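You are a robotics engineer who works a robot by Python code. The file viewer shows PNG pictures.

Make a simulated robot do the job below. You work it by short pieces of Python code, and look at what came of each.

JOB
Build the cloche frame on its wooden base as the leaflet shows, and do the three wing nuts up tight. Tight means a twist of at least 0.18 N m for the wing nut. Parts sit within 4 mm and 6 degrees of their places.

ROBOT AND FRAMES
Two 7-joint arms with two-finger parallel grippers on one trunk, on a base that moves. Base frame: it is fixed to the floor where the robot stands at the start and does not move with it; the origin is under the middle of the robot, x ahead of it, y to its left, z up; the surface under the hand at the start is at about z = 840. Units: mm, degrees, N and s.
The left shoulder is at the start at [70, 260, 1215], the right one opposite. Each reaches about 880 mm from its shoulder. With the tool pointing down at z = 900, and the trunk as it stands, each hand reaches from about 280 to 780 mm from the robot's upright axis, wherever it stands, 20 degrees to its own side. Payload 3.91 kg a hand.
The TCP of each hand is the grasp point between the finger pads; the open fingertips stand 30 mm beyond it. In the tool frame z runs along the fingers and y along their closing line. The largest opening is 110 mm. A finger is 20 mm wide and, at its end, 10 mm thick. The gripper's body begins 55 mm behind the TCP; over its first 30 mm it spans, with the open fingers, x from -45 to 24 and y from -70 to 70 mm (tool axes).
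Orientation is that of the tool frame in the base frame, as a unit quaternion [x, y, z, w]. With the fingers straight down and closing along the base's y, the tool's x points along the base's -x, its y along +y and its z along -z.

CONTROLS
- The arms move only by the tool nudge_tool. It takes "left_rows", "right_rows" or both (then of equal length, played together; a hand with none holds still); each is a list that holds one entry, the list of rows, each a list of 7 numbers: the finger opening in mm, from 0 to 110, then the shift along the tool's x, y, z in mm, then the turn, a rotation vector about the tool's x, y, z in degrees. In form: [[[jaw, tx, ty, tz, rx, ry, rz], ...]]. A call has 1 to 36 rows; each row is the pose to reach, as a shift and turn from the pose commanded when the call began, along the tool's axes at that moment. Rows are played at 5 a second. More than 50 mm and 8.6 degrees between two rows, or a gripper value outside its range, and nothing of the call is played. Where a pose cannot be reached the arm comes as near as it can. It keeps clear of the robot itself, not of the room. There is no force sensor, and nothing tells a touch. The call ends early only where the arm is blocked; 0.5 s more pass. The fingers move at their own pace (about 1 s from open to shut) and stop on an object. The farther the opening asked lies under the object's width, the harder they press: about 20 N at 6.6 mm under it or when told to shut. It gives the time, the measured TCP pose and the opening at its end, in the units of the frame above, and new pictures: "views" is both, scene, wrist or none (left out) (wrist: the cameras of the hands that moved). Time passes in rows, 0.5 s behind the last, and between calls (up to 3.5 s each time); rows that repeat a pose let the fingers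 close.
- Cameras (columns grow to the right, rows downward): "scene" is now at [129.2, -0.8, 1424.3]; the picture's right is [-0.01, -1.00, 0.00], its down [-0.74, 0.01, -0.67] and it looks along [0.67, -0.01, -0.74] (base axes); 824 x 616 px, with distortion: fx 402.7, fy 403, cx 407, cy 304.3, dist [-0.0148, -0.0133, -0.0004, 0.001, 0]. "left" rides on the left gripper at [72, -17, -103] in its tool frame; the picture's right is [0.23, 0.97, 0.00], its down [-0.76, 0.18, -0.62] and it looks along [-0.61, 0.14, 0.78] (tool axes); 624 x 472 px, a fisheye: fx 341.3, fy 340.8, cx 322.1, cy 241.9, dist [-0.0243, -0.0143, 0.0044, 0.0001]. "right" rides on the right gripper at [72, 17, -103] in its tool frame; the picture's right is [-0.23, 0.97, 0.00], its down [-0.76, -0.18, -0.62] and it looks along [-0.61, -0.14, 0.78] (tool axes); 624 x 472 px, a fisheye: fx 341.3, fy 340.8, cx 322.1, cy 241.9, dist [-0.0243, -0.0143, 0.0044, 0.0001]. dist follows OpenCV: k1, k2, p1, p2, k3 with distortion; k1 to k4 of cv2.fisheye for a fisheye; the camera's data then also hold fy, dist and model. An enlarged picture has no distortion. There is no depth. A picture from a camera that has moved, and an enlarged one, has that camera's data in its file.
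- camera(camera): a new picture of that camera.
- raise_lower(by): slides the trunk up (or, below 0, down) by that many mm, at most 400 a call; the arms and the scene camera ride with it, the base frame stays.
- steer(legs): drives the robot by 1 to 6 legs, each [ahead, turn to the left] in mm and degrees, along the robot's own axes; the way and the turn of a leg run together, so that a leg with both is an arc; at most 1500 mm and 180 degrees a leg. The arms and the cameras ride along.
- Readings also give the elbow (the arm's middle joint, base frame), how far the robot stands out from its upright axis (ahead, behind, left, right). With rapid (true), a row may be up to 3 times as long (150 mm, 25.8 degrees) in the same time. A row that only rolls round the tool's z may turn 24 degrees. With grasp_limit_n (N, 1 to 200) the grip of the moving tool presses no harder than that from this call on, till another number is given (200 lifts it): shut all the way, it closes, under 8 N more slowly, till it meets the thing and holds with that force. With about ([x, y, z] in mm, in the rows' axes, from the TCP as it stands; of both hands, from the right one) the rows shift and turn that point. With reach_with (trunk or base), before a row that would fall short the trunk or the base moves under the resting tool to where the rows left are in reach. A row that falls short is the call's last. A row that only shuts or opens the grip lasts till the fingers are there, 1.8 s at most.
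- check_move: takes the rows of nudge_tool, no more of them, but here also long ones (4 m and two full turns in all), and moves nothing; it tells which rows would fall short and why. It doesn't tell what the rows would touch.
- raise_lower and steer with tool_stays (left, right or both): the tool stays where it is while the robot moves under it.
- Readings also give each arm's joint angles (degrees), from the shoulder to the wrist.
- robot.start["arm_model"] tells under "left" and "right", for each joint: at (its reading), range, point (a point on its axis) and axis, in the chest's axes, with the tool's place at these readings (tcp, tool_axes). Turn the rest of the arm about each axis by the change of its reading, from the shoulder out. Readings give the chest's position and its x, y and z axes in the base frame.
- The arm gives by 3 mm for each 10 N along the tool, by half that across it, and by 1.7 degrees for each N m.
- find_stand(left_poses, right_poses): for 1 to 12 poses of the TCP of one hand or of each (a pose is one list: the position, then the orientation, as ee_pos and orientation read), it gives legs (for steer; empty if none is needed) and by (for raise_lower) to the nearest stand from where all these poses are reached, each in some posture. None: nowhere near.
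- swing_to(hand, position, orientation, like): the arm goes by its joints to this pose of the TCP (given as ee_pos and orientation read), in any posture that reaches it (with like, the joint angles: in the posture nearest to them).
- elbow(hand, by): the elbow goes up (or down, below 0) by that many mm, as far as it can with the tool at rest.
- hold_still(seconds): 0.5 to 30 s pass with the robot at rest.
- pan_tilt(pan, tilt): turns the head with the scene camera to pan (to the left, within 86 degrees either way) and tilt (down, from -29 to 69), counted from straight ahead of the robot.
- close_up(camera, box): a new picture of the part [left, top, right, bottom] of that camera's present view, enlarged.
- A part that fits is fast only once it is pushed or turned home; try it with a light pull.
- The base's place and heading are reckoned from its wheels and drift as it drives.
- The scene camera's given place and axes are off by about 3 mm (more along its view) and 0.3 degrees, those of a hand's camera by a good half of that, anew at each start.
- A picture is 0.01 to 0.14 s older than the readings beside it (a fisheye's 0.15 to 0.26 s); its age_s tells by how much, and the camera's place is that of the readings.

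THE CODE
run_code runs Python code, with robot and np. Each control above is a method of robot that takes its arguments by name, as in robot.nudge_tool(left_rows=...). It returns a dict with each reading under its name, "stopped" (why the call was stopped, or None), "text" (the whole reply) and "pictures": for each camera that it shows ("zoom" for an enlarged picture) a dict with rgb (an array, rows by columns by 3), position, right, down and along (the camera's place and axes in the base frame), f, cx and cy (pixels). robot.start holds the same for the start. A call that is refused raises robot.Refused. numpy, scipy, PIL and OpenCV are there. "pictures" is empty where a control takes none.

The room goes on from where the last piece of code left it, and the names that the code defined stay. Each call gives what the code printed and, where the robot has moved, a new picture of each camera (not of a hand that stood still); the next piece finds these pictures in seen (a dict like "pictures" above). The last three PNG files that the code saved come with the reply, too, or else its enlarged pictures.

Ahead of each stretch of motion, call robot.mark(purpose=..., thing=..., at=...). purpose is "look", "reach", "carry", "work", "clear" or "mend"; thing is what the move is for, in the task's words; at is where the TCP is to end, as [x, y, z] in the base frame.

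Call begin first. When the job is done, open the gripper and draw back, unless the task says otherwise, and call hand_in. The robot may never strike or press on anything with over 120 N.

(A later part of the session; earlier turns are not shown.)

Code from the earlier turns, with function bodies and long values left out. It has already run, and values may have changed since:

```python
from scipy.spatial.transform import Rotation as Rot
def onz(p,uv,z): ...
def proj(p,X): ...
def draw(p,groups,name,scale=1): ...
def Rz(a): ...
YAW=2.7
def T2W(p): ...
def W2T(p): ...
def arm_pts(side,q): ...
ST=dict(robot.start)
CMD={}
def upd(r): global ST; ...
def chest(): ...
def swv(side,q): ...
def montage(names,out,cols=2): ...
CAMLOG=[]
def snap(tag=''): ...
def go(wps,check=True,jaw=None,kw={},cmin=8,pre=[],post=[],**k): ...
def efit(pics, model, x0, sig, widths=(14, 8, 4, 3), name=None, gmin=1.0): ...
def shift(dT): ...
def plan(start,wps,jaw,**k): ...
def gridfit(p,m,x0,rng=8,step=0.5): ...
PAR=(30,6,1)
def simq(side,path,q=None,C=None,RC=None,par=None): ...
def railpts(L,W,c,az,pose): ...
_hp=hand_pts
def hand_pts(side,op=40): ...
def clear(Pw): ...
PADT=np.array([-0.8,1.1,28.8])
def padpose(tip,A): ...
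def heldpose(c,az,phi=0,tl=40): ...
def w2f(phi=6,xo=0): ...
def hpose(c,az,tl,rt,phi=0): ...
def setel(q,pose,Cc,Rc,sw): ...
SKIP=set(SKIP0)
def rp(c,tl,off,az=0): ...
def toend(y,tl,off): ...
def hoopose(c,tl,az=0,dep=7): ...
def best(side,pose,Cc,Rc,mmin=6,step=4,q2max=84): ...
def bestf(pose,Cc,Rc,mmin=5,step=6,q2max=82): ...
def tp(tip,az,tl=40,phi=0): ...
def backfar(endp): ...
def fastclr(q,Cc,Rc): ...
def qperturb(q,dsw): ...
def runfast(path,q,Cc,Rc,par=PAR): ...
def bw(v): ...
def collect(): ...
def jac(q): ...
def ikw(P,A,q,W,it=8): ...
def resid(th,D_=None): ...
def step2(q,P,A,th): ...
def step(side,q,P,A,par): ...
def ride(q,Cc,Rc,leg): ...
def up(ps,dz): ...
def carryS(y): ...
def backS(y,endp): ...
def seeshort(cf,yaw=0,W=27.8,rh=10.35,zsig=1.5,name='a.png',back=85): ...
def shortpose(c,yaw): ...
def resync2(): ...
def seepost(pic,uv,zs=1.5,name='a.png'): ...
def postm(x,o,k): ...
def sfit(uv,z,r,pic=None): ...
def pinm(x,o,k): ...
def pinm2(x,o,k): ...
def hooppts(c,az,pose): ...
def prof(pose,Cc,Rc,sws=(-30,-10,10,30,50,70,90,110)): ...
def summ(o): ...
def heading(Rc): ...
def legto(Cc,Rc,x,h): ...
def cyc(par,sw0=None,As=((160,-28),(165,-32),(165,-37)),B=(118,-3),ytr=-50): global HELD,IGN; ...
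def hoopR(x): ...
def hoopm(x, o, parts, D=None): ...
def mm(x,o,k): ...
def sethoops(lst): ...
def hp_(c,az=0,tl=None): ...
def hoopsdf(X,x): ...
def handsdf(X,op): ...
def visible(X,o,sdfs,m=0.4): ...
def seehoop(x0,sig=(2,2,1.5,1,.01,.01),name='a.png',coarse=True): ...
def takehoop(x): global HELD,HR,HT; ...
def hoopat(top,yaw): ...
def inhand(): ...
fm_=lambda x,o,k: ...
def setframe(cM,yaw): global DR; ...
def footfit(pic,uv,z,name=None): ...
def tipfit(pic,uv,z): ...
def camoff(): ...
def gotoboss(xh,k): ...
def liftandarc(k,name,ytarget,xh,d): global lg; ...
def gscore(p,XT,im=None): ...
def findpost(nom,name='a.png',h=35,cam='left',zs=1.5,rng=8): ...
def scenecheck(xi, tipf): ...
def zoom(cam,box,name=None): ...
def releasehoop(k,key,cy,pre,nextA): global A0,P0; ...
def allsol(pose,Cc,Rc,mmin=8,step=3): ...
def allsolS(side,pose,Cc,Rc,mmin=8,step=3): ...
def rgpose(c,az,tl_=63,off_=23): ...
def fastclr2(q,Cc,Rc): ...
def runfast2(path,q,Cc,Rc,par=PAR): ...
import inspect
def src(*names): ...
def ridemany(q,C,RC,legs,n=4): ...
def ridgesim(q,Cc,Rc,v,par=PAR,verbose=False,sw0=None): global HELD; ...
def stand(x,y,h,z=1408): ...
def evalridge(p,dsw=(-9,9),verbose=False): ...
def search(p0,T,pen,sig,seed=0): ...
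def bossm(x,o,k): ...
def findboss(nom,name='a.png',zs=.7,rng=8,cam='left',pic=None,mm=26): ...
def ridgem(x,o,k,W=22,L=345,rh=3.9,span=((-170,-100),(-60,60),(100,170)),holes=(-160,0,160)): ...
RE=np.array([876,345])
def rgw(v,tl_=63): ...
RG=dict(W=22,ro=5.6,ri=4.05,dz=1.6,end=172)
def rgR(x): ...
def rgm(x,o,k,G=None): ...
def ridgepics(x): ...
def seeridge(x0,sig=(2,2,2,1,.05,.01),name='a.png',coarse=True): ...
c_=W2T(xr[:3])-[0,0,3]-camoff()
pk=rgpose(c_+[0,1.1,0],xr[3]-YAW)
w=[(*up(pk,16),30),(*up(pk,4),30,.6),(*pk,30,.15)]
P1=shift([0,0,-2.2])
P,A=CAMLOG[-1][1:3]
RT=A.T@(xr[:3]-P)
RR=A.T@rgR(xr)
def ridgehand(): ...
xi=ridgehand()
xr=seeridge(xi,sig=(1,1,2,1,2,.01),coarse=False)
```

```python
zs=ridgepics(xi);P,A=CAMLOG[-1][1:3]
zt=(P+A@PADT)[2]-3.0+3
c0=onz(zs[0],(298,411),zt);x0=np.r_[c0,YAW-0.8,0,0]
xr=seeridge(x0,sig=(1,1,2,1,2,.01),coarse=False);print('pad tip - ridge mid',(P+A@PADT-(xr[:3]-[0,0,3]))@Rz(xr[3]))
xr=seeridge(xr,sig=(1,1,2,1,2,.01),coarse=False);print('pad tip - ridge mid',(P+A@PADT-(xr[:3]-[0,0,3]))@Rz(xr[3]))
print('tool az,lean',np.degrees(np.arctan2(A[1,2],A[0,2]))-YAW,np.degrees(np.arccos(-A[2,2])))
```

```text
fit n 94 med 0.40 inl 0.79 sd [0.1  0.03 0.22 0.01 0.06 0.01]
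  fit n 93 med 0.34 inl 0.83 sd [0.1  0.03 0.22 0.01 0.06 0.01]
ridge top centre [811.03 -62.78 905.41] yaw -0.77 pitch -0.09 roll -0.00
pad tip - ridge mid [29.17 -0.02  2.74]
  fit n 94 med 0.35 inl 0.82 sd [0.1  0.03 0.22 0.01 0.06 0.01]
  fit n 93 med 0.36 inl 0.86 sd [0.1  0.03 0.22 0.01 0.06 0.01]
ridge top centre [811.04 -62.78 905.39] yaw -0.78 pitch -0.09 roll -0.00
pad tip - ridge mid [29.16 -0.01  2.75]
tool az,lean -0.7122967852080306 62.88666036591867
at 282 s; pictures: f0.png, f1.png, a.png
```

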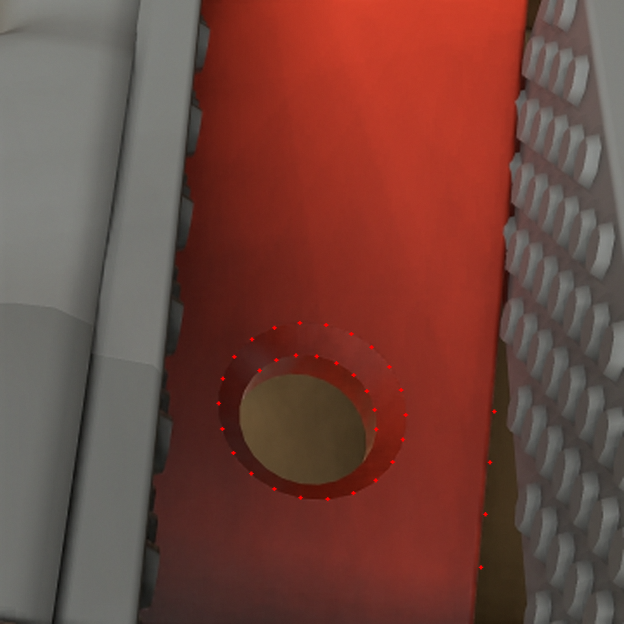

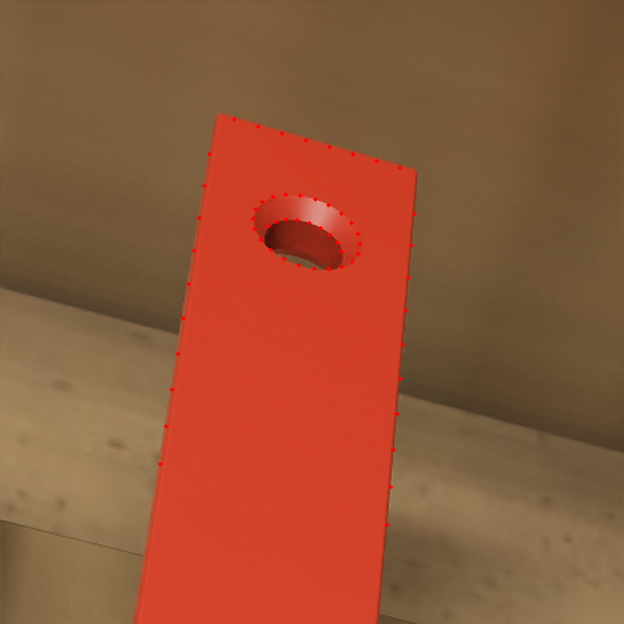

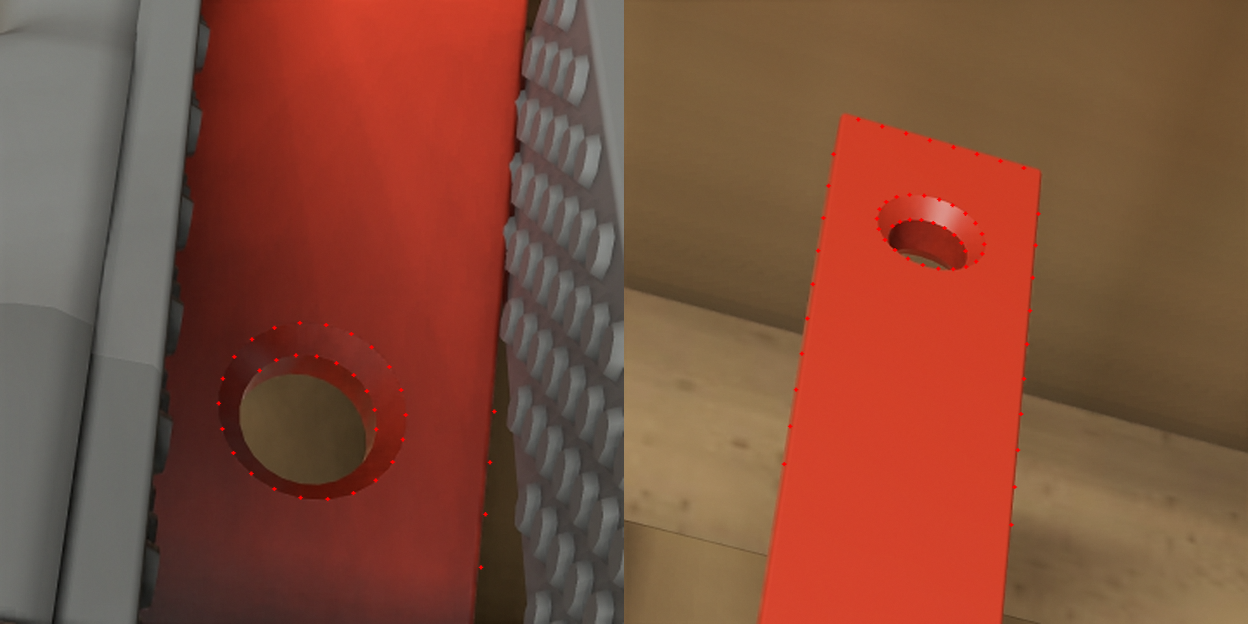

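```python
P,A=CAMLOG[-1][1:3];RT=A.T@(xr[:3]-P);RR=A.T@rgR(xr);HELD=railpts(350,22,W2T(xr[:3])-[0,0,3],xr[3]-YAW,(P,A))
def ridgeat(top,az,pitch=0):
    A=rgR([0,0,0,az+YAW,pitch,0])@RR.T;return T2W(np.array(top,float))-A@RT,A
def cats(q,op=0):
    C,RC=chest();P,A,o=arm_pts('left',q);o.update({k:v@A.T+P for k,v in hand_pts('left',op).items()})
    if HELD is not None:o['held']=HELD@A.T+P
    out={}
    for k,v in o.items():
        g='arm' if k in('w6','w5','l56','fore','elb','up') else k;d=clear(v@RC.T+C);kk=min((x for x in d if not(g in('fing','held') and x=='table') and (g,x) not in SKIP),key=d.get)
        if g not in out or d[kk]<out[g][0]:out[g]=(d[kk],kk)
    return ' '.join('%s %d/%s'%(g,a,b[:6]) for g,(a,b) in out.items() if g!='fl')
GRIPW=22
def rgw2(v,zt=1135):return [(*ridgeat([820,v[0],1113],v[1]),0),(*ridgeat([835,70,zt],(v[1]+v[3])/2),0),(*ridgeat([v[2],150,zt],v[3]),0),(*ridgeat([v[4],270,zt],v[5]),0),(*ridgeat([*RE,zt-1],89.4),0)]
for v in ([5,13,850,34,875,48],):
    pth=plan(CMD['left'],rgw2(v),0,v=35,w=7.5,blend=12)
    for par in(PAR,'th'):
        o=simq('left',pth,par=par);print(summ(o))
        for (j,P_,A_),x_ in zip(pth,o):print(W2T(P_+A_@RT).round(),x_[0].round(),round(swv('left',x_[0])),cats(x_[0]))
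```

```text
3fing/hoopM e0 j6:13 dq10 sw-32
[810. -60. 916.] [  28.   46.  -74.   82.   42.  -58. -109.] -5 arm 36/leaf fing 203/wall body 83/table cam 187/leaf held 63/wall
[811. -53. 939.] [  29.   49.  -74.   87.   43.  -61. -110.] -5 arm 35/leaf fing 199/hoopR body 106/table cam 178/leaf held 61/wall
[813. -42. 972.] [  30.   52.  -73.   92.   45.  -66. -113.] -4 arm 35/leaf fing 190/hoopR body 139/table cam 170/leaf held 60/wall
[ 814.  -31. 1004.] [  32.   55.  -72.   98.   46.  -71. -115.] -4 arm 36/leaf fing 182/hoopR body 144/leaf cam 141/lamp held 58/wall
[ 816.  -20. 1037.] [  34.   58.  -72.  102.   48.  -76. -117.] -4 arm 42/leaf fing 168/hoopR body 131/leaf cam 110/lamp held 57/wall
[ 818.   -9. 1070.] [  36.   60.  -72.  106.   49.  -81. -119.] -4 arm 54/leaf fing 156/hoopR body 123/leaf cam 80/lamp held 56/wall
[ 819.    2. 1103.] [  38.   63.  -71.  110.   50.  -86. -121.] -4 arm 67/leaf fing 145/hoopR body 123/leaf cam 51/shelf held 55/wall
[ 825.   27. 1120.] [  37.   65.  -68.  110.   51.  -89. -122.] -5 arm 70/leaf fing 120/hoopR body 106/lamp cam 34/shelf held 52/wall
[ 832.   59. 1131.] [  35.   66.  -63.  109.   53.  -91. -125.] -6 arm 64/leaf fing 90/hoopR body 91/lamp cam 20/shelf held 49/wall
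[ 839.   92. 1135.] [  30.   67.  -57.  107.   57.  -92. -128.] -7 arm 56/leaf fing 59/hoopR body 85/lamp cam 13/shelf held 47/wall
[ 845.  126. 1135.] [  25.   67.  -50.  104.   61.  -92. -133.] -9 arm 45/leaf fing 27/hoopR body 85/lamp cam 9/lamp held 23/hoopR
[ 852.  160. 1135.] [  19.   65.  -41.  100.   64.  -91. -138.] -13 arm 37/leaf fing 5/hoopR body 82/hoopR cam 4/lamp held 6/hoopR
[ 859.  193. 1135.] [  14.   63.  -30.   97.   64.  -89. -144.] -18 arm 38/leaf fing 10/hoopR body 66/hoopR cam 4/lamp held 8/hoopR
[ 866.  227. 1135.] [  10.   60.  -20.   92.   62.  -87. -147.] -25 arm 35/leaf fing 24/hoopR body 43/hoopR cam 4/lamp held 24/hoopR
[ 873.  261. 1135.] [   9.   57.  -12.   88.   59.  -84. -148.] -30 arm 35/leaf fing 44/hoopR body 32/hoopR cam 4/lamp held 39/hoopR
[ 875.  280. 1135.] [  13.   60.  -18.   83.   60.  -88. -144.] -27 arm 31/shelf fing 26/hoopM body 37/hoopR cam 4/lamp held 25/hoopM
[ 875.  293. 1135.] [  19.   62.  -27.   77.   61.  -94. -138.] -23 arm 20/lamp fing 16/hoopM body 35/hoopR cam 4/lamp held 12/hoopM
[ 875.  307. 1135.] [  25.   62.  -33.   71.   60.  -98. -133.] -22 arm 13/lamp fing 7/hoopM body 37/hoopR cam 4/lamp held 7/hoopM
[ 876.  320. 1134.] [  30.   61.  -37.   63.   57. -101. -129.] -24 arm 13/lamp fing 3/hoopM body 38/hoopR cam 5/lamp held 7/hoopM
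[ 876.  334. 1134.] [  35.   60.  -39.   55.   54. -102. -126.] -27 arm 13/lamp fing 11/hoopM body 44/hoopR cam 7/lamp held 5/hoopM
[ 876.  342. 1134.] [  39.   58.  -40.   49.   52. -102. -124.] -31 arm 15/lamp fing 13/hoopM body 49/hoopR cam 7/lamp held 5/hoopM
[ 876.  345. 1134.] [  40.   57.  -40.   46.   52. -102. -123.] -33 arm 17/lamp fing 14/hoopM body 50/hoopR cam 7/lamp held 5/hoopL
3fing/hoopM e0 j6:12 dq11 sw-30
[810. -60. 916.] [  28.   46.  -74.   82.   42.  -58. -109.] -5 arm 36/leaf fing 203/wall body 83/table cam 187/leaf held 63/wall
[811. -53. 939.] [  29.   49.  -73.   87.   43.  -61. -111.] -5 arm 35/leaf fing 199/hoopR body 106/table cam 178/leaf held 61/wall
[813. -42. 972.] [  29.   52.  -72.   92.   45.  -66. -114.] -5 arm 35/leaf fing 190/hoopR body 139/table cam 170/leaf held 60/wall
[ 814.  -31. 1004.] [  31.   55.  -71.   98.   47.  -71. -116.] -5 arm 37/leaf fing 182/hoopR body 144/leaf cam 141/lamp held 58/wall
[ 816.  -20. 1037.] [  33.   57.  -71.  102.   49.  -76. -119.] -5 arm 42/leaf fing 168/hoopR body 131/leaf cam 110/lamp held 57/wall
[ 818.   -9. 1070.] [  36.   60.  -72.  106.   51.  -81. -121.] -4 arm 53/leaf fing 156/hoopR body 123/leaf cam 80/lamp held 56/wall
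[ 819.    2. 1103.] [  39.   63.  -72.  109.   52.  -86. -123.] -4 arm 66/leaf fing 145/hoopR body 123/leaf cam 51/shelf held 55/wall
[ 825.   27. 1120.] [  38.   65.  -69.  110.   53.  -89. -124.] -4 arm 70/leaf fing 120/hoopR body 106/lamp cam 34/shelf held 52/wall
[ 832.   59. 1131.] [  36.   66.  -64.  109.   55.  -91. -126.] -5 arm 64/leaf fing 90/hoopR body 91/lamp cam 20/shelf held 49/wall
[ 839.   92. 1135.] [  31.   67.  -58.  107.   59.  -92. -129.] -7 arm 55/leaf fing 59/hoopR body 85/lamp cam 13/shelf held 47/wall
[ 845.  126. 1135.] [  26.   67.  -50.  104.   62.  -92. -134.] -9 arm 45/leaf fing 27/hoopR body 85/lamp cam 9/lamp held 23/hoopR
[ 852.  160. 1135.] [  20.   65.  -41.  100.   64.  -91. -139.] -13 arm 37/leaf fing 5/hoopR body 82/hoopR cam 4/lamp held 6/hoopR
[ 859.  193. 1135.] [  14.   63.  -30.   97.   64.  -89. -143.] -18 arm 38/leaf fing 10/hoopR body 66/hoopR cam 4/lamp held 8/hoopR
[ 866.  227. 1135.] [  10.   60.  -20.   93.   61.  -87. -146.] -24 arm 36/leaf fing 24/hoopR body 43/hoopR cam 4/lamp held 24/hoopR
[ 873.  261. 1135.] [   8.   58.  -12.   88.   57.  -84. -147.] -30 arm 36/leaf fing 44/hoopR body 32/hoopR cam 4/lamp held 39/hoopR
[ 875.  280. 1135.] [  13.   60.  -17.   83.   59.  -88. -143.] -27 arm 30/lamp fing 26/hoopM body 37/hoopR cam 4/lamp held 25/hoopM
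[ 875.  293. 1135.] [  19.   62.  -26.   77.   60.  -94. -138.] -23 arm 20/lamp fing 16/hoopM body 35/hoopR cam 4/lamp held 12/hoopM
[ 875.  307. 1135.] [  24.   62.  -32.   71.   58.  -98. -132.] -22 arm 13/lamp fing 7/hoopM body 37/hoopR cam 4/lamp held 7/hoopM
[ 876.  320. 1134.] [  29.   62.  -36.   64.   55. -101. -128.] -23 arm 13/lamp fing 3/hoopM body 38/hoopR cam 5/lamp held 7/hoopM
[ 876.  334. 1134.] [  34.   60.  -38.   56.   51. -102. -123.] -26 arm 13/lamp fing 11/hoopM body 44/hoopR cam 7/lamp held 5/hoopM
[ 876.  342. 1134.] [  37.   59.  -38.   51.   48. -102. -120.] -29 arm 16/lamp fing 13/hoopM body 49/hoopR cam 7/lamp held 5/hoopM
[ 876.  345. 1134.] [  39.   58.  -38.   48.   46. -102. -118.] -30 arm 18/lamp fing 14/hoopM body 50/hoopR cam 7/lamp held 5/hoopL
at 282 s; pictures: none, as the robot has not moved
```

```python
w=[(*ridgeat([820,5,1113],13),0),(*ridgeat([835,70,1134],23.5),0),(*ridgeat([840,100,1134.5],28),0),(*ridgeat([841,105,1134.5],28.5),0,.2)]
go(w,v=35,w=7.5,blend=12,cmin=6);snap('ridge before hoops');xi=ridgehand();xr=seeridge(xi,sig=(1,1,2,1,2,.01),coarse=False,name='b.png');print(W2T(xi[:3]),xi[3:]-[YAW,0,0]);print(cats(np.array(ST['left_joint angles'])))
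```

```text
12 rows; sim end [  29.   67.  -55.  106.   57.  -93. -128.] sw-7 min (12.6, 'cam', 'shelf') every row is in reach
t 284.6 left tipT [ 867.33  120.67 1132.69] err [-0.01  0.17 -1.58] [-0.05, 0.21, -0.11] open 21.3 q [25.7, 66.6, -49.9, 105.9, 52.7, -92.0, -126.4] sw -9 clr (13.7, 'cam', 'lamp') cz 1407.8 stopped None
cam-cmd [ 0.24  0.01 -1.05] [0.04 0.16 0.1 ] cam-meas [ 0.25 -0.16  0.53] [ 0.1  -0.05  0.21]
  fit n 93 med 0.48 inl 0.74 sd [0.11 0.03 0.23 0.01 0.06 0.01]
  fit n 92 med 0.45 inl 0.77 sd [0.11 0.03 0.25 0.01 0.07 0.01]
ridge top centre [ 841.43  105.07 1132.98] yaw 28.55 pitch -0.04 roll 0.12
[ 841.21  105.02 1133.45] [28.6   0.12  0.12]
arm 52/leaf fing 46/hoopR body 87/lamp cam 13/shelf held 41/hoopR
at 285 s; pictures: scene, left, f0.png, f1.png, b.png
```

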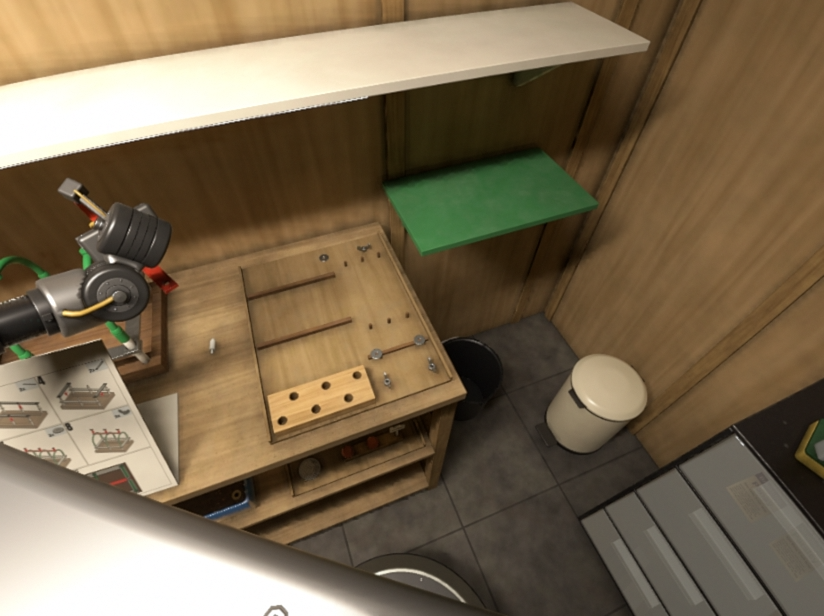

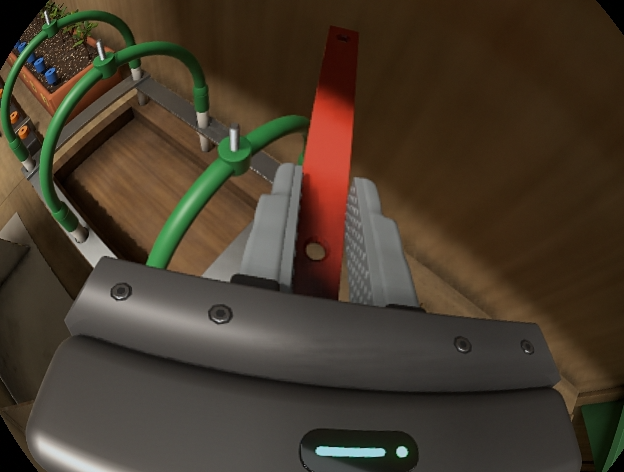

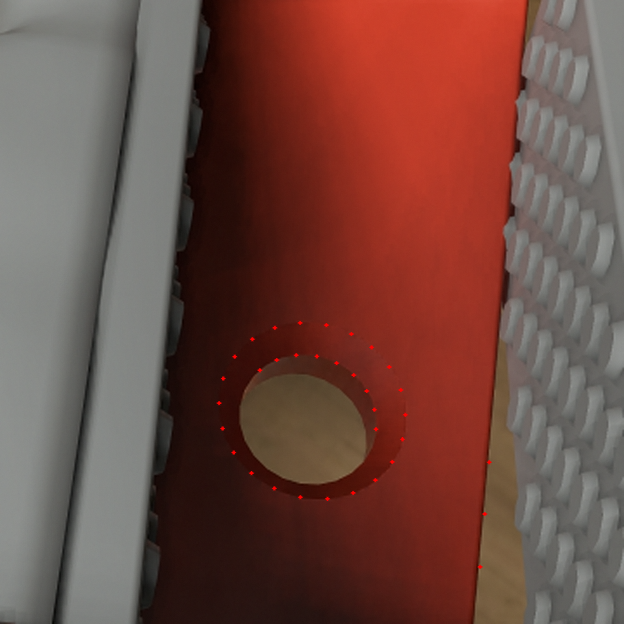

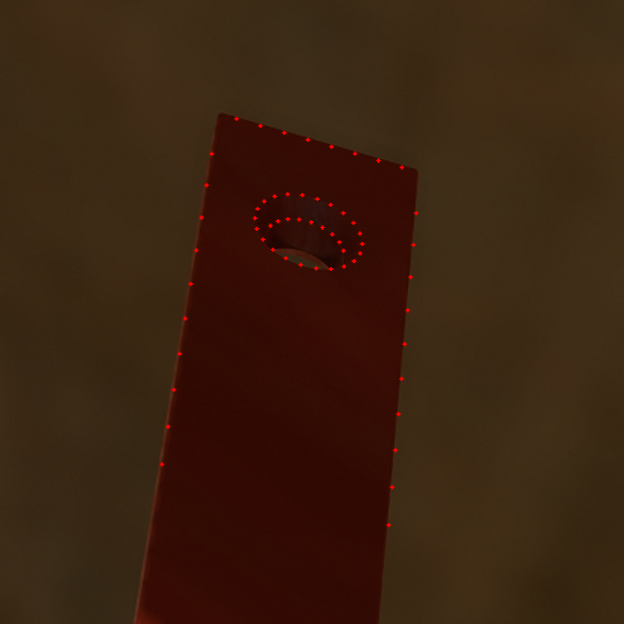

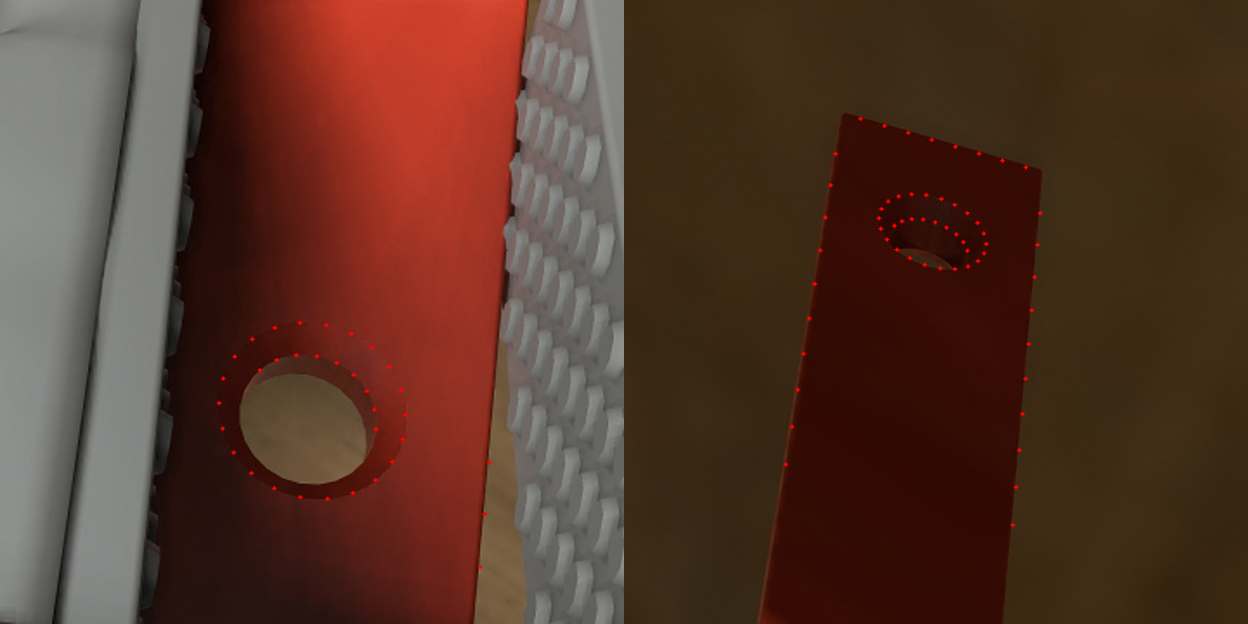

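```python
pl=CAMLOG[-1][-1]
g=[W2T(onz(pl,u,1102)) for u in[(235,150),(104,61),(50,26)]];print(g)
B=[findboss(g[k],'f%d.png'%k,zs=(1.5,.3,.2)[k]) for k in range(3)];montage(['f0.png','f1.png','f2.png'],'a.png');print(B[1]-B[0],B[2]-B[1])
z_=zoom('scene',[40,160,110,225]);P,A=CAMLOG[-1][1:3];X=hand_pts('left',22)['cam']@A.T+P;print(W2T(X[X[:,2].argmax()]),W2T(np.array(pl['position'])));draw(z_,[X,np.array([pl['position']])],'b.png')
```

```text
[array([ 874.88,  180.33, 1102.  ]), array([ 875.77,  335.34, 1102.  ]), array([ 876.94,  485.3 , 1102.  ])]
  fit n 50 med 0.64 inl 0.68 sd [0.17 0.18 0.29]
boss [ 876.2   181.7  1101.45]
  fit n 50 med 0.42 inl 0.88 sd [0.13 0.38 0.23]
boss [ 877.45  340.23 1101.74]
  fit n 50 med 0.61 inl 0.82 sd [0.14 0.54 0.19]
boss [ 879.05  495.98 1101.96]
[  1.25 158.52   0.28] [  1.6  155.75   0.23]
[ 791.26   88.51 1297.1 ] [ 784.82   94.43 1258.9 ]
at 285 s; pictures: f2.png, a.png, b.png
```

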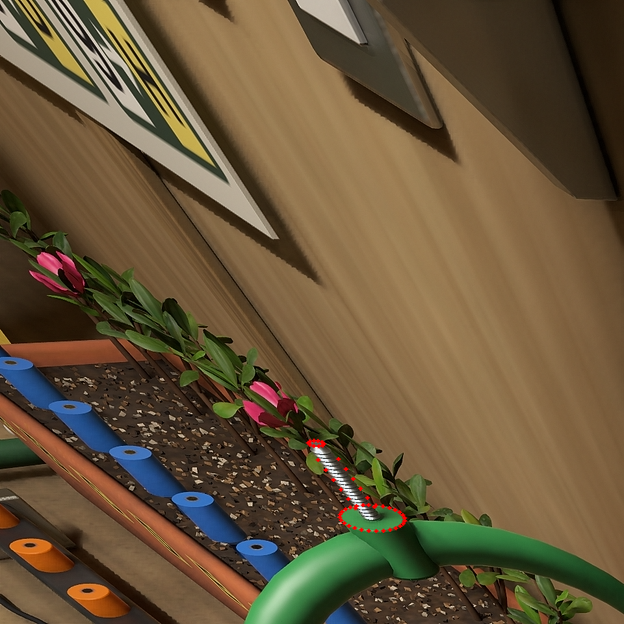

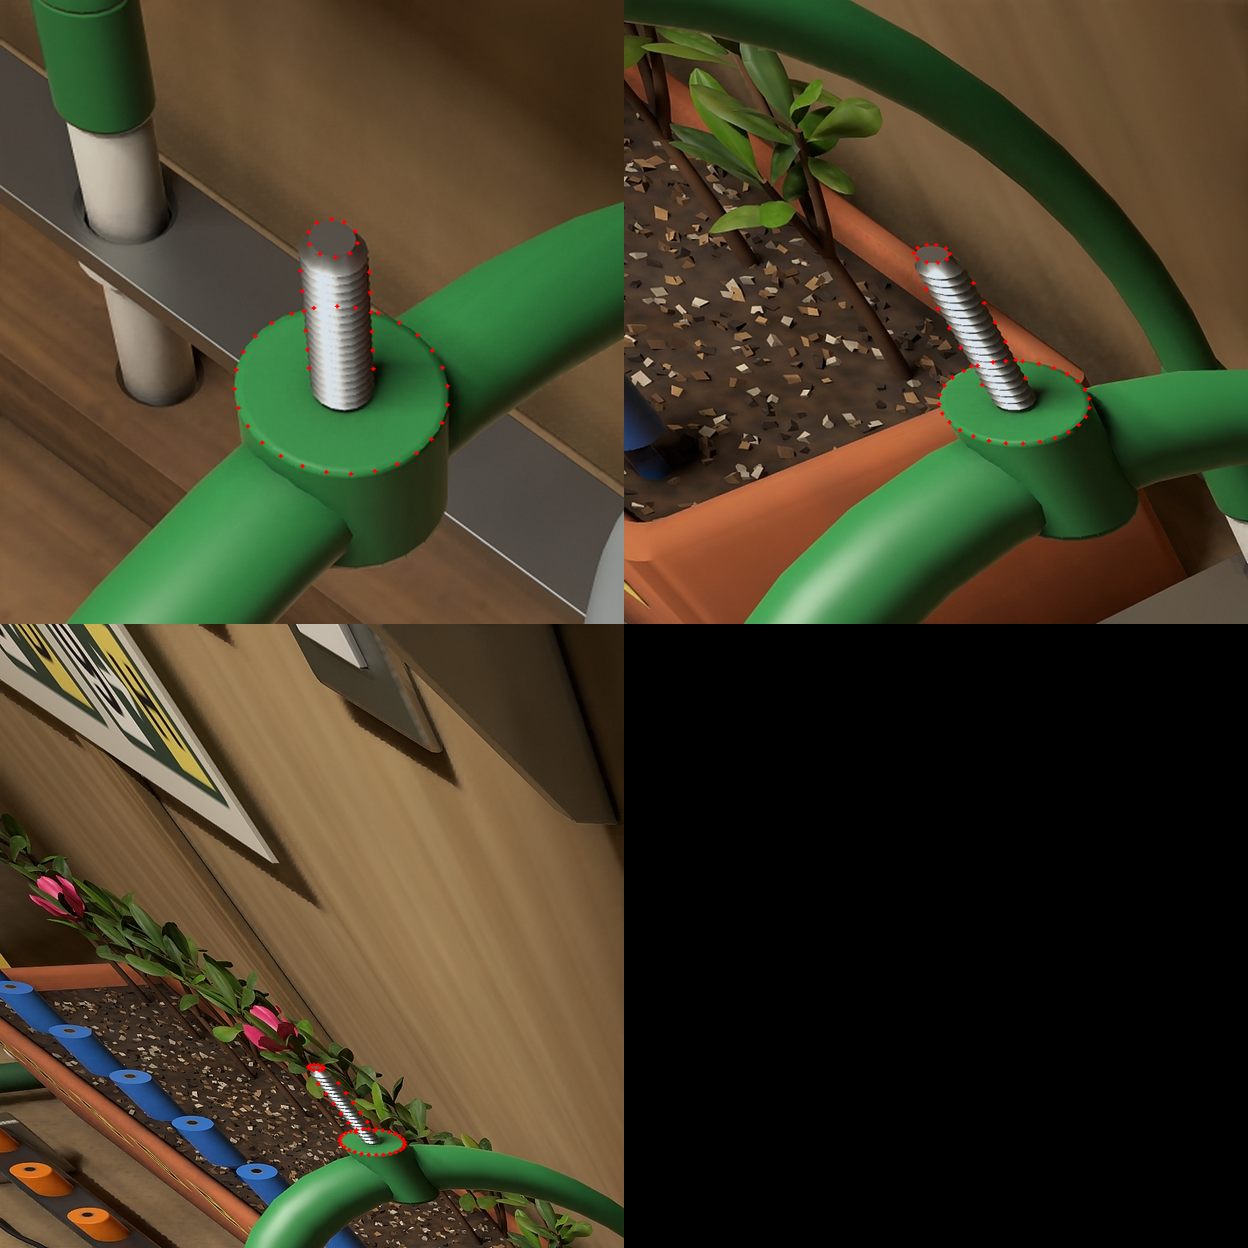

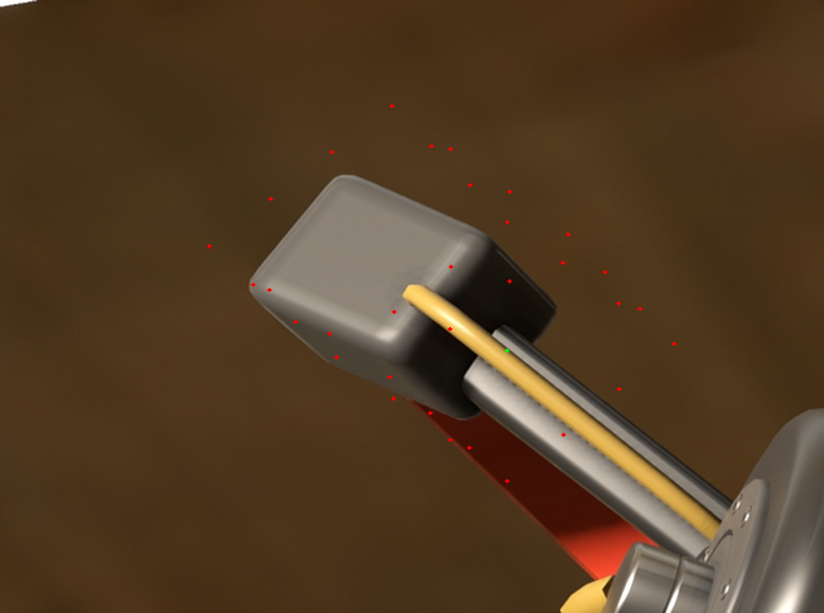

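```python
setframe([877.5,341],-0.55);RE=np.array([877.5,341])
upd(robot.pan_tilt(pan=50,tilt=44))
zt=1136
w=[(*ridgeat([848,150,zt],34),0),(*ridgeat([873,262,zt],47),0),(*ridgeat([876,289,zt],57),0),(*ridgeat([876,291,zt],58),0,.2)]
pth=plan(CMD['left'],w,0,v=28,w=6,blend=12)
for par in(PAR,'th'):
    o=simq('left',pth,par=par);print(summ(o))
for (j,P_,A_),x_ in zip(pth,o):print(W2T(P_+A_@RT).round(),x_[0].round(),round(swv('left',x_[0])),cats(x_[0]))
go(w,v=28,w=6,blend=12,cmin=2);snap('ridge over hoops');xi=ridgehand();xr=seeridge(xi,sig=(1,1,2,1,2,.01),coarse=False,name='b.png');print(W2T(xi[:3]),xi[3:]-[YAW,0,0]);print(cats(np.array(ST['left_joint angles'])))
```

```text
3cam/lamp e0 j6:22 dq7 sw-24
3cam/lamp e0 j6:22 dq7 sw-24
[ 842.  113. 1135.] [  25.   67.  -49.  106.   53.  -92. -126.] -8 arm 46/leaf fing 37/hoopR body 85/lamp cam 12/shelf held 29/hoopR
[ 845.  131. 1135.] [  22.   67.  -45.  104.   55.  -92. -129.] -9 arm 41/leaf fing 22/hoopR body 84/lamp cam 11/shelf held 15/hoopR
[ 849.  156. 1136.] [  18.   66.  -39.  102.   58.  -92. -133.] -12 arm 36/leaf fing 9/hoopR body 84/lamp cam 6/lamp held 9/hoopR
[ 855.  182. 1136.] [  14.   65.  -31.   99.   59.  -90. -137.] -16 arm 37/leaf fing 7/hoopR body 75/hoopR cam 3/lamp held 7/hoopR
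[ 861.  207. 1136.] [  11.   63.  -24.   96.   59.  -89. -140.] -20 arm 38/leaf fing 15/hoopR body 57/hoopR cam 3/lamp held 18/hoopR
[ 866.  232. 1136.] [   9.   60.  -17.   93.   57.  -87. -142.] -24 arm 39/leaf fing 29/hoopR body 40/hoopR cam 3/lamp held 30/hoopR
[ 872.  257. 1136.] [   8.   59.  -12.   89.   55.  -85. -143.] -28 arm 38/shelf fing 45/hoopM body 33/hoopR cam 3/lamp held 40/hoopM
[ 874.  275. 1136.] [  10.   60.  -15.   85.   55.  -88. -140.] -26 arm 30/shelf fing 28/hoopM body 36/hoopR cam 3/lamp held 26/hoopM
[ 876.  288. 1136.] [  14.   61.  -19.   81.   55.  -90. -137.] -25 arm 22/lamp fing 17/hoopM body 41/hoopR cam 3/lamp held 15/hoopM
[ 876.  290. 1136.] [  14.   62.  -20.   80.   55.  -91. -136.] -24 arm 20/lamp fing 15/hoopM body 41/hoopR cam 3/lamp held 13/hoopM
[ 876.  291. 1136.] [  14.   62.  -20.   80.   55.  -91. -136.] -24 arm 20/lamp fing 14/hoopM body 41/hoopR cam 3/lamp held 13/hoopM
11 rows; sim end [  15.   61.  -21.   80.   57.  -91. -138.] sw-25 min (3.5, 'cam', 'lamp') every row is in reach
t 288.6 left tipT [ 892.75  317.52 1136.15] err [1.49 0.06 0.42] [-0.18, 0.27, -0.09] open 21.3 q [16.2, 60.2, -20.5, 78.2, 59.6, -90.0, -141.5] sw -27 clr (4.7, 'cam', 'lamp') cz 1407.3 stopped None
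cam-cmd [ 0.94  2.74 -0.71] [-0.08  0.2  -0.05] cam-meas [-0.55  2.68 -1.13] [ 0.1  -0.07  0.04]
  fit n 94 med 0.36 inl 0.73 sd [0.09 0.08 0.25 0.01 0.07 0.01]
  fit n 94 med 0.31 inl 0.73 sd [0.09 0.08 0.26 0.01 0.07 0.01]
ridge top centre [ 877.    293.83 1134.98] yaw 57.87 pitch 0.06 roll 0.14
[ 876.89  293.72 1135.3 ] [57.95  0.17  0.14]
arm 23/lamp fing 12/hoopM body 40/hoopR cam 4/lamp held 13/hoopM
at 289 s; pictures: scene, left, f0.png, f1.png, b.png
```

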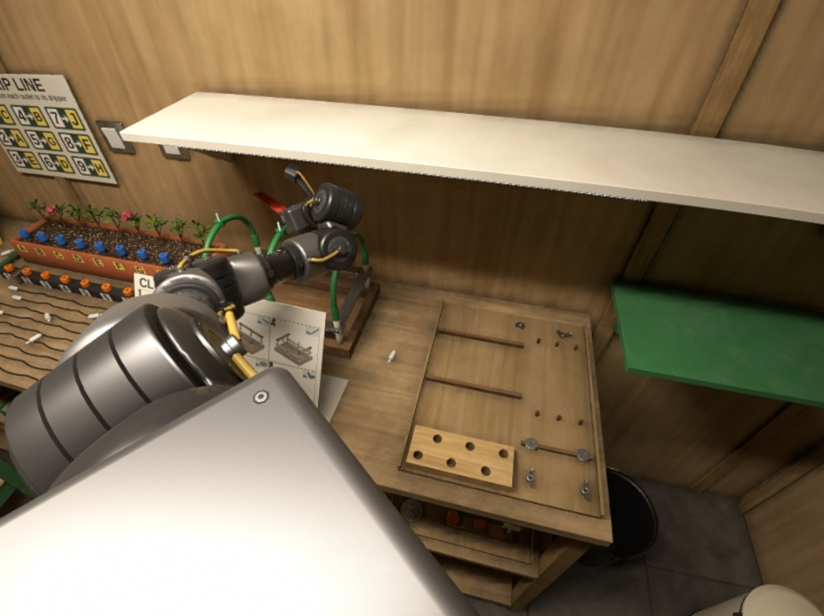

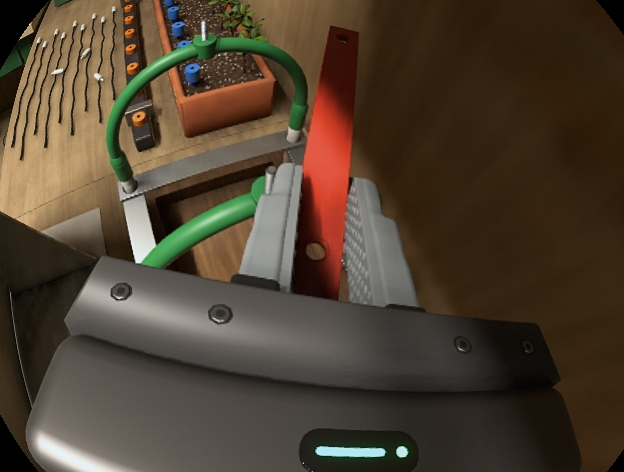

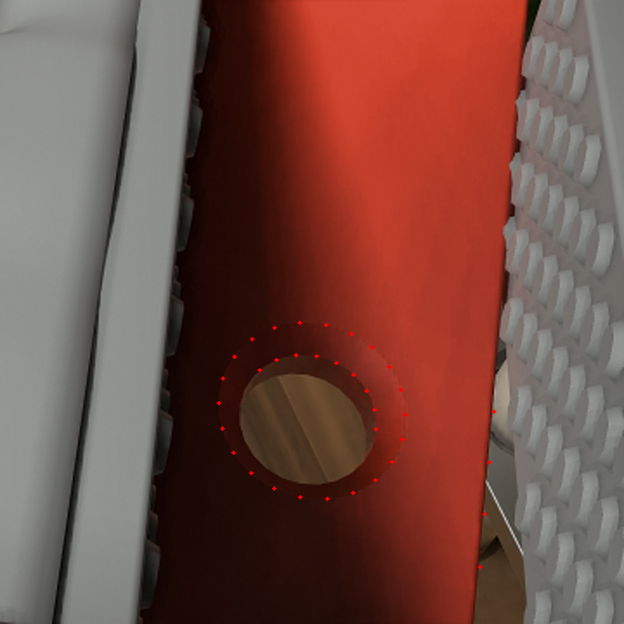

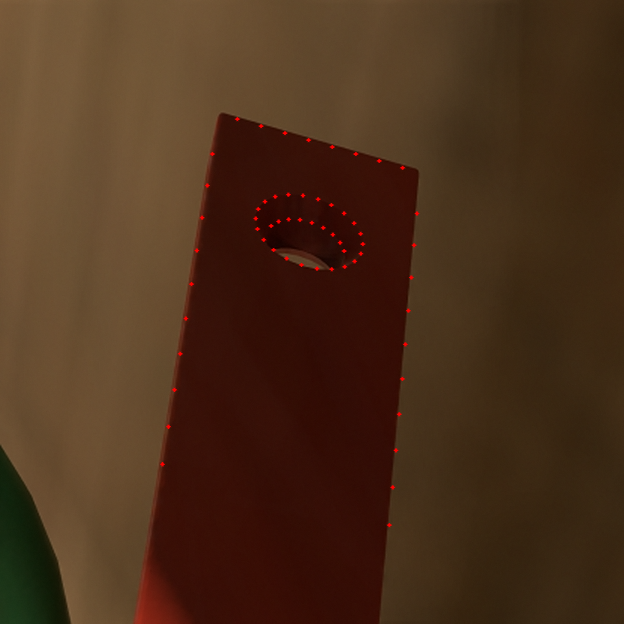

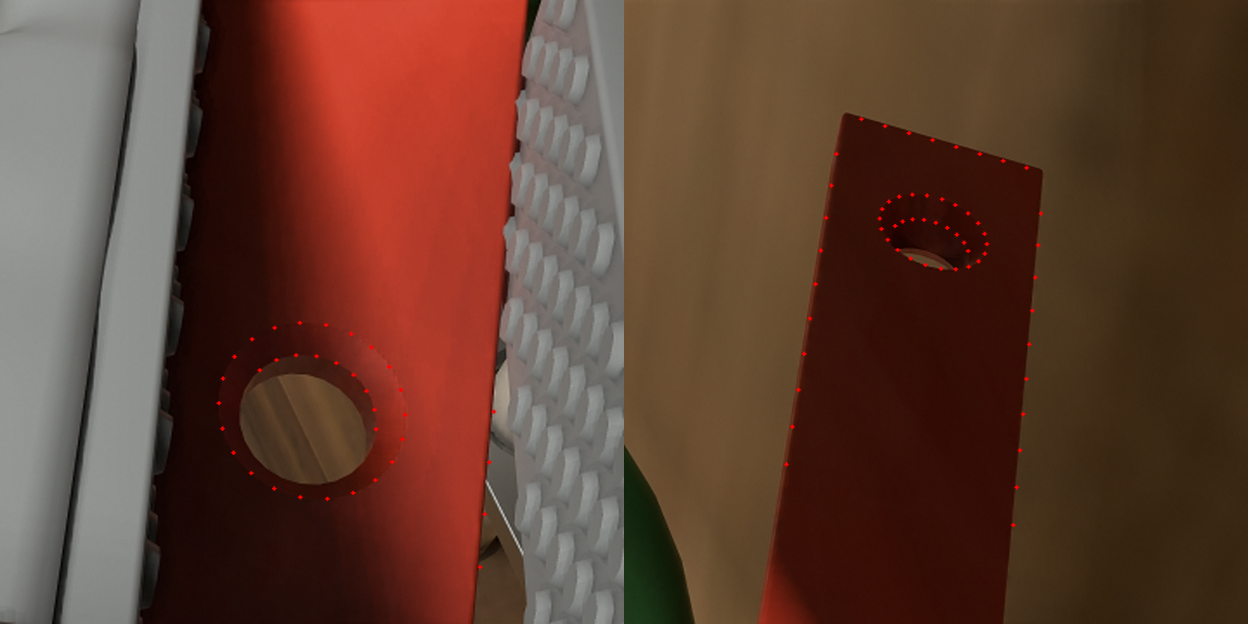

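```python
pl=CAMLOG[-1][-1]
bL=findboss(W2T(onz(pl,(205,45),1102)),'f0.png',zs=1.0)
z_=zoom('left',[240,150,300,210]);o=np.array(z_['position']);cM=onz(pl,(272,170),1121.7)-[0,0,20]
ms=visible(bossm(cM,o,0)[0],o,[lambda Q:handsdf(Q,ST['left_opening'])])
m=lambda x,o,k:tuple(v[ms] for v in bossm(x,o,k))
xm=efit([z_],m,gridfit(z_,m,cM,3,.25),[3,3,1],widths=(6,4,3),name='f1.png');bM=W2T(xm);montage(['f0.png','f1.png'],'a.png');print(bM,bL-bM,camoff())
```

```text
fit n 30 med 0.68 inl 0.60 sd [0.08 0.62 0.38]
boss [ 873.7   499.84 1102.93]
  fit n 26 med 0.49 inl 0.69 sd [0.18 0.41 0.62]
[ 878.97  344.61 1101.12] [ -5.26 155.23   1.81] [ 0.94  2.74 -0.71]
at 289 s; pictures: f0.png, f1.png, a.png
```

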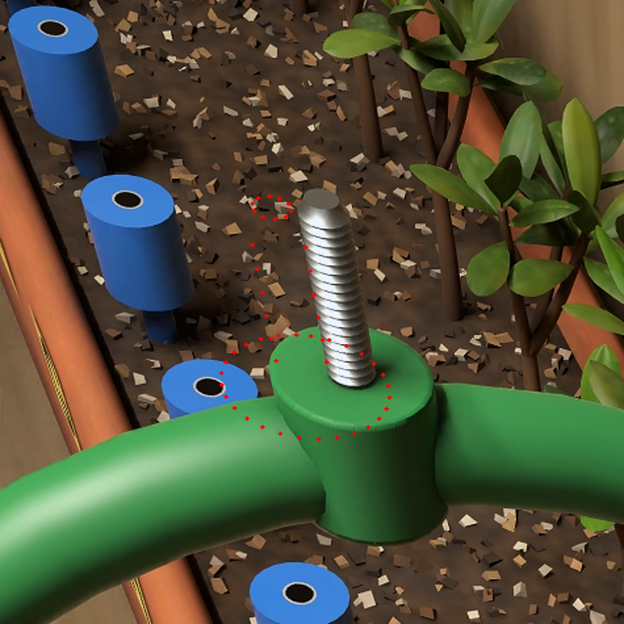

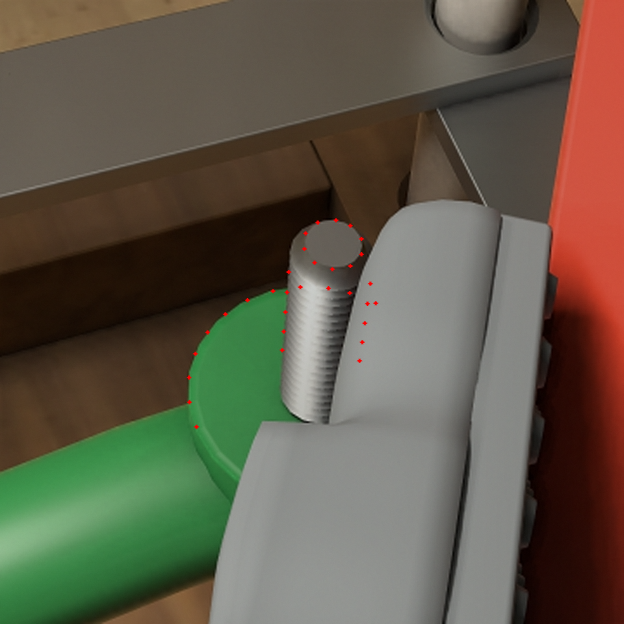

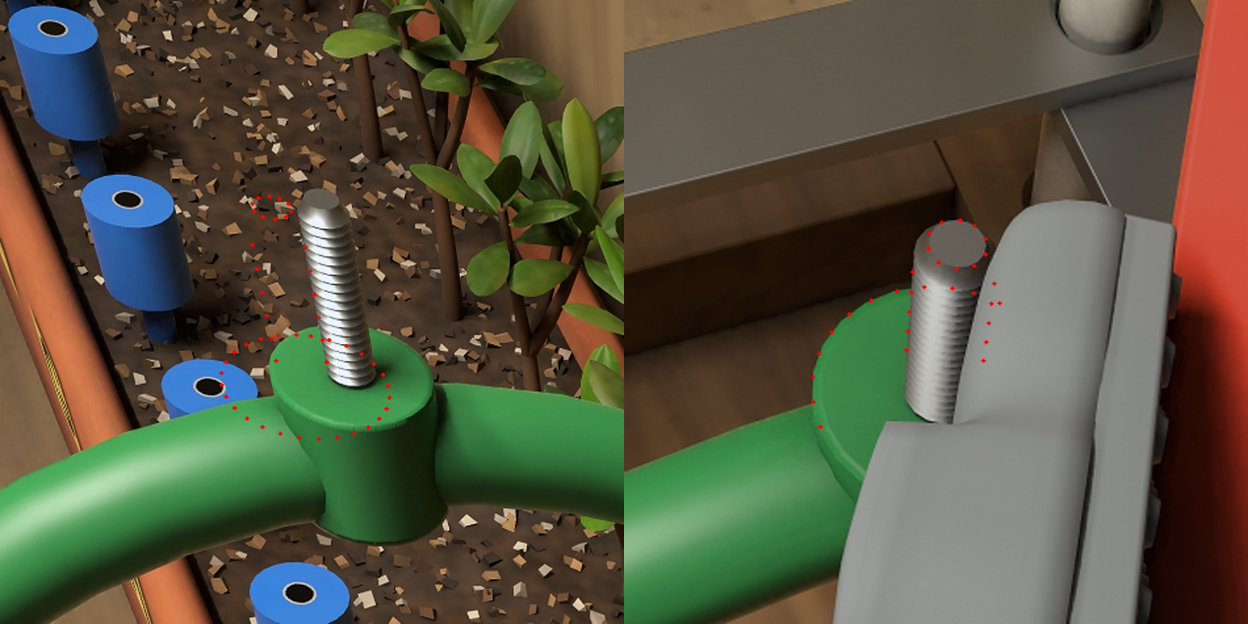

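```python
c=T2W(W2T(onz(pl,(205,45),1102)));u=proj(pl,c+[0,0,8]);h=max(16,26*pl['f']/np.linalg.norm(c-pl['position']));z_=zoom('left',[max(0,u[0]-h),max(0,u[1]-h),u[0]+h,u[1]+h])
for zs_ in(.01,2):
    xl=efit([z_],bossm,onz(z_,(352,378),1101.3),[3,3,zs_],widths=(6,4,3),name='a.png');print(W2T(xl),W2T(xl)-bM,'stud tip',W2T(onz(z_,(320,199.5),xl[2]+20)))
# earlier view: the three bosses at fixed height
pe=CAMLOG[-2][-1]
for b in B:
    u=proj(pe,T2W(b));print([W2T(onz(pe,u,z)).round(1) for z in(1101.2,1101.7)])
```

```text
fit n 47 med 0.58 inl 0.72 sd [0.03 0.04 0.01]
[ 880.22  503.75 1101.3 ] [  1.25 159.14   0.18] stud tip [ 880.04  503.69 1121.3 ]
  fit n 49 med 0.60 inl 0.73 sd [0.08 0.46 0.29]
[ 880.08  503.07 1101.72] [  1.11 158.46   0.6 ] stud tip [ 879.9   502.96 1121.72]
[array([ 876.3,  181.8, 1101.2]), array([ 876.1,  181.6, 1101.7])]
[array([ 877.8,  341.1, 1101.2]), array([ 877.5,  340.3, 1101.7])]
[array([ 879.5,  497.9, 1101.2]), array([ 879.2,  496.6, 1101.7])]
at 289 s; pictures: a.png
```

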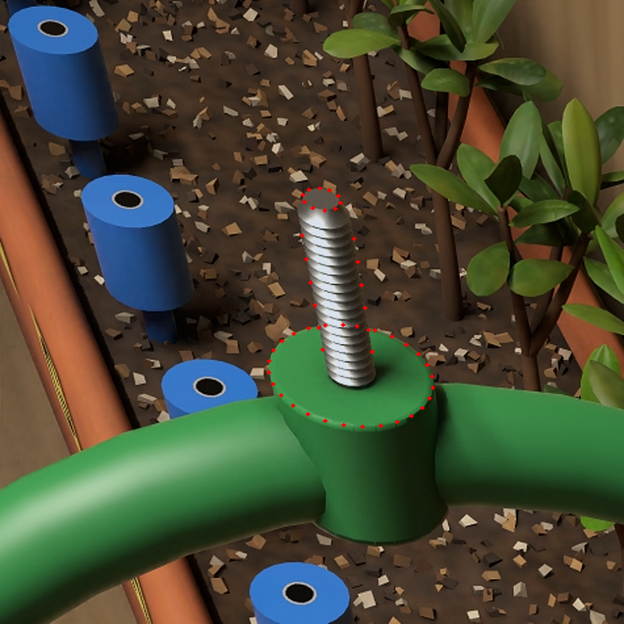

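```python
P,A=CAMLOG[-1][1:3];RT=A.T@(xr[:3]-P);RR=A.T@rgR(np.r_[xr[:5],0])
def moveridge(dT,dyaw=0,dpitch=0):
    P,A=CMD['left'];c=P+A@RT;e=Rot.from_matrix(A@RR).as_euler('ZYX',degrees=True);An=rgR([0,0,0,e[0]+dyaw,e[1]+dpitch,e[2]])@RR.T;return c+T2W(dT)-An@RT,An
dT=np.array([878.95,344.2,0])-W2T(xr[:3])*[1,1,0];dy=89.55-(xr[3]-YAW);print(dT,dy)
w=[(*moveridge(dT*.96-[0,0,0],dy*.96),0),(*moveridge(dT-[0,0,3],dy),0,.2)]
pth=plan(CMD['left'],w,0,v=20,w=5.5,blend=2)
for par in(PAR,'th'):
    o=simq('left',pth,par=par);print(summ(o))
    for (j,P_,A_),x_ in list(zip(pth,o))[::2]:print(W2T(P_+A_@RT).round(),x_[0].round(),round(swv('left',x_[0])),cats(x_[0]))
assert all(fastclr2(x_[0],*chest())>8 for x_ in o)
go(w,v=20,w=5.5,blend=2,cmin=1.5);snap('ridge over studs');xi=ridgehand();xr=seeridge(xi,sig=(1,1,2,1,2,.01),coarse=False,name='b.png');print(W2T(xi[:3]),xi[3:]-[YAW,0,0]);print(cats(np.array(ST['left_joint angles'])))
```

```text
[ 1.95 50.37  0.  ] 31.679719199786547
3cam/lamp e0 j6:12 dq6 sw-33
[ 876.  294. 1136.] [  18.   61.  -24.   78.   60.  -92. -139.] -25 arm 20/lamp fing 13/hoopM body 40/hoopR cam 3/lamp held 11/hoopM
[ 877.  308. 1136.] [  25.   62.  -32.   70.   58.  -98. -132.] -23 arm 11/lamp fing 4/hoopM body 40/hoopR cam 3/lamp held 7/hoopM
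[ 877.  325. 1136.] [  33.   61.  -38.   59.   54. -102. -126.] -25 arm 11/lamp fing 11/hoopM body 44/hoopR cam 5/lamp held 7/hoopM
[ 878.  340. 1135.] [  41.   58.  -41.   47.   50. -102. -122.] -32 arm 16/lamp fing 15/hoopM body 50/hoopR cam 6/lamp held 6/hoopL
[ 878.  341. 1133.] [  41.   57.  -41.   45.   50. -101. -122.] -33 arm 19/lamp fing 13/hoopM body 49/hoopR cam 9/lamp held 4/hoopL
3cam/lamp e0 j6:12 dq6 sw-30
[ 876.  294. 1136.] [  18.   61.  -24.   78.   60.  -92. -139.] -25 arm 20/lamp fing 13/hoopM body 40/hoopR cam 3/lamp held 11/hoopM
[ 877.  308. 1136.] [  25.   62.  -32.   70.   57.  -98. -132.] -23 arm 11/lamp fing 4/hoopM body 40/hoopR cam 3/lamp held 7/hoopM
[ 877.  325. 1136.] [  33.   61.  -37.   60.   52. -102. -125.] -25 arm 11/lamp fing 11/hoopM body 44/hoopR cam 5/lamp held 7/hoopM
[ 878.  340. 1135.] [  39.   58.  -39.   49.   46. -102. -118.] -30 arm 16/lamp fing 15/hoopM body 50/hoopR cam 6/lamp held 6/hoopL
[ 878.  341. 1133.] [  40.   58.  -39.   47.   45. -102. -117.] -31 arm 20/lamp fing 13/hoopM body 49/hoopR cam 9/lamp held 4/hoopL
9 rows; sim end [  41.   57.  -41.   45.   50. -101. -122.] sw-33 min (3.4, 'cam', 'lamp') every row is in reach
t 290.7 left tipT [ 877.92  372.54 1130.95] err [ 0.98  0.57 -1.98] [0.13, 0.27, 0.21] open 21.3 q [42.1, 55.7, -40.2, 42.4, 51.1, -99.8, -123.4] sw -36 clr (2.0, 'held', 'hoopL') cz 1407.6 stopped None
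cam-cmd [ 1.64  1.08 -1.52] [-0.05  0.29  0.15] cam-meas [0.66 0.51 0.47] [-0.18  0.01 -0.06]
  fit n 90 med 0.57 inl 0.63 sd [0.03 0.1  0.23 0.01 0.06 0.01]
  fit n 86 med 0.42 inl 0.73 sd [0.03 0.1  0.23 0.01 0.06 0.01]
ridge top centre [ 879.6   342.47 1131.32] yaw 89.84 pitch -0.11 roll 0.15
[ 879.64  342.56 1131.17] [89.75 -0.08  0.15]
arm 22/lamp fing 12/hoopM body 48/hoopR cam 12/lamp held 1/hoopL
at 291 s; pictures: scene, left, f0.png, f1.png, b.png
```

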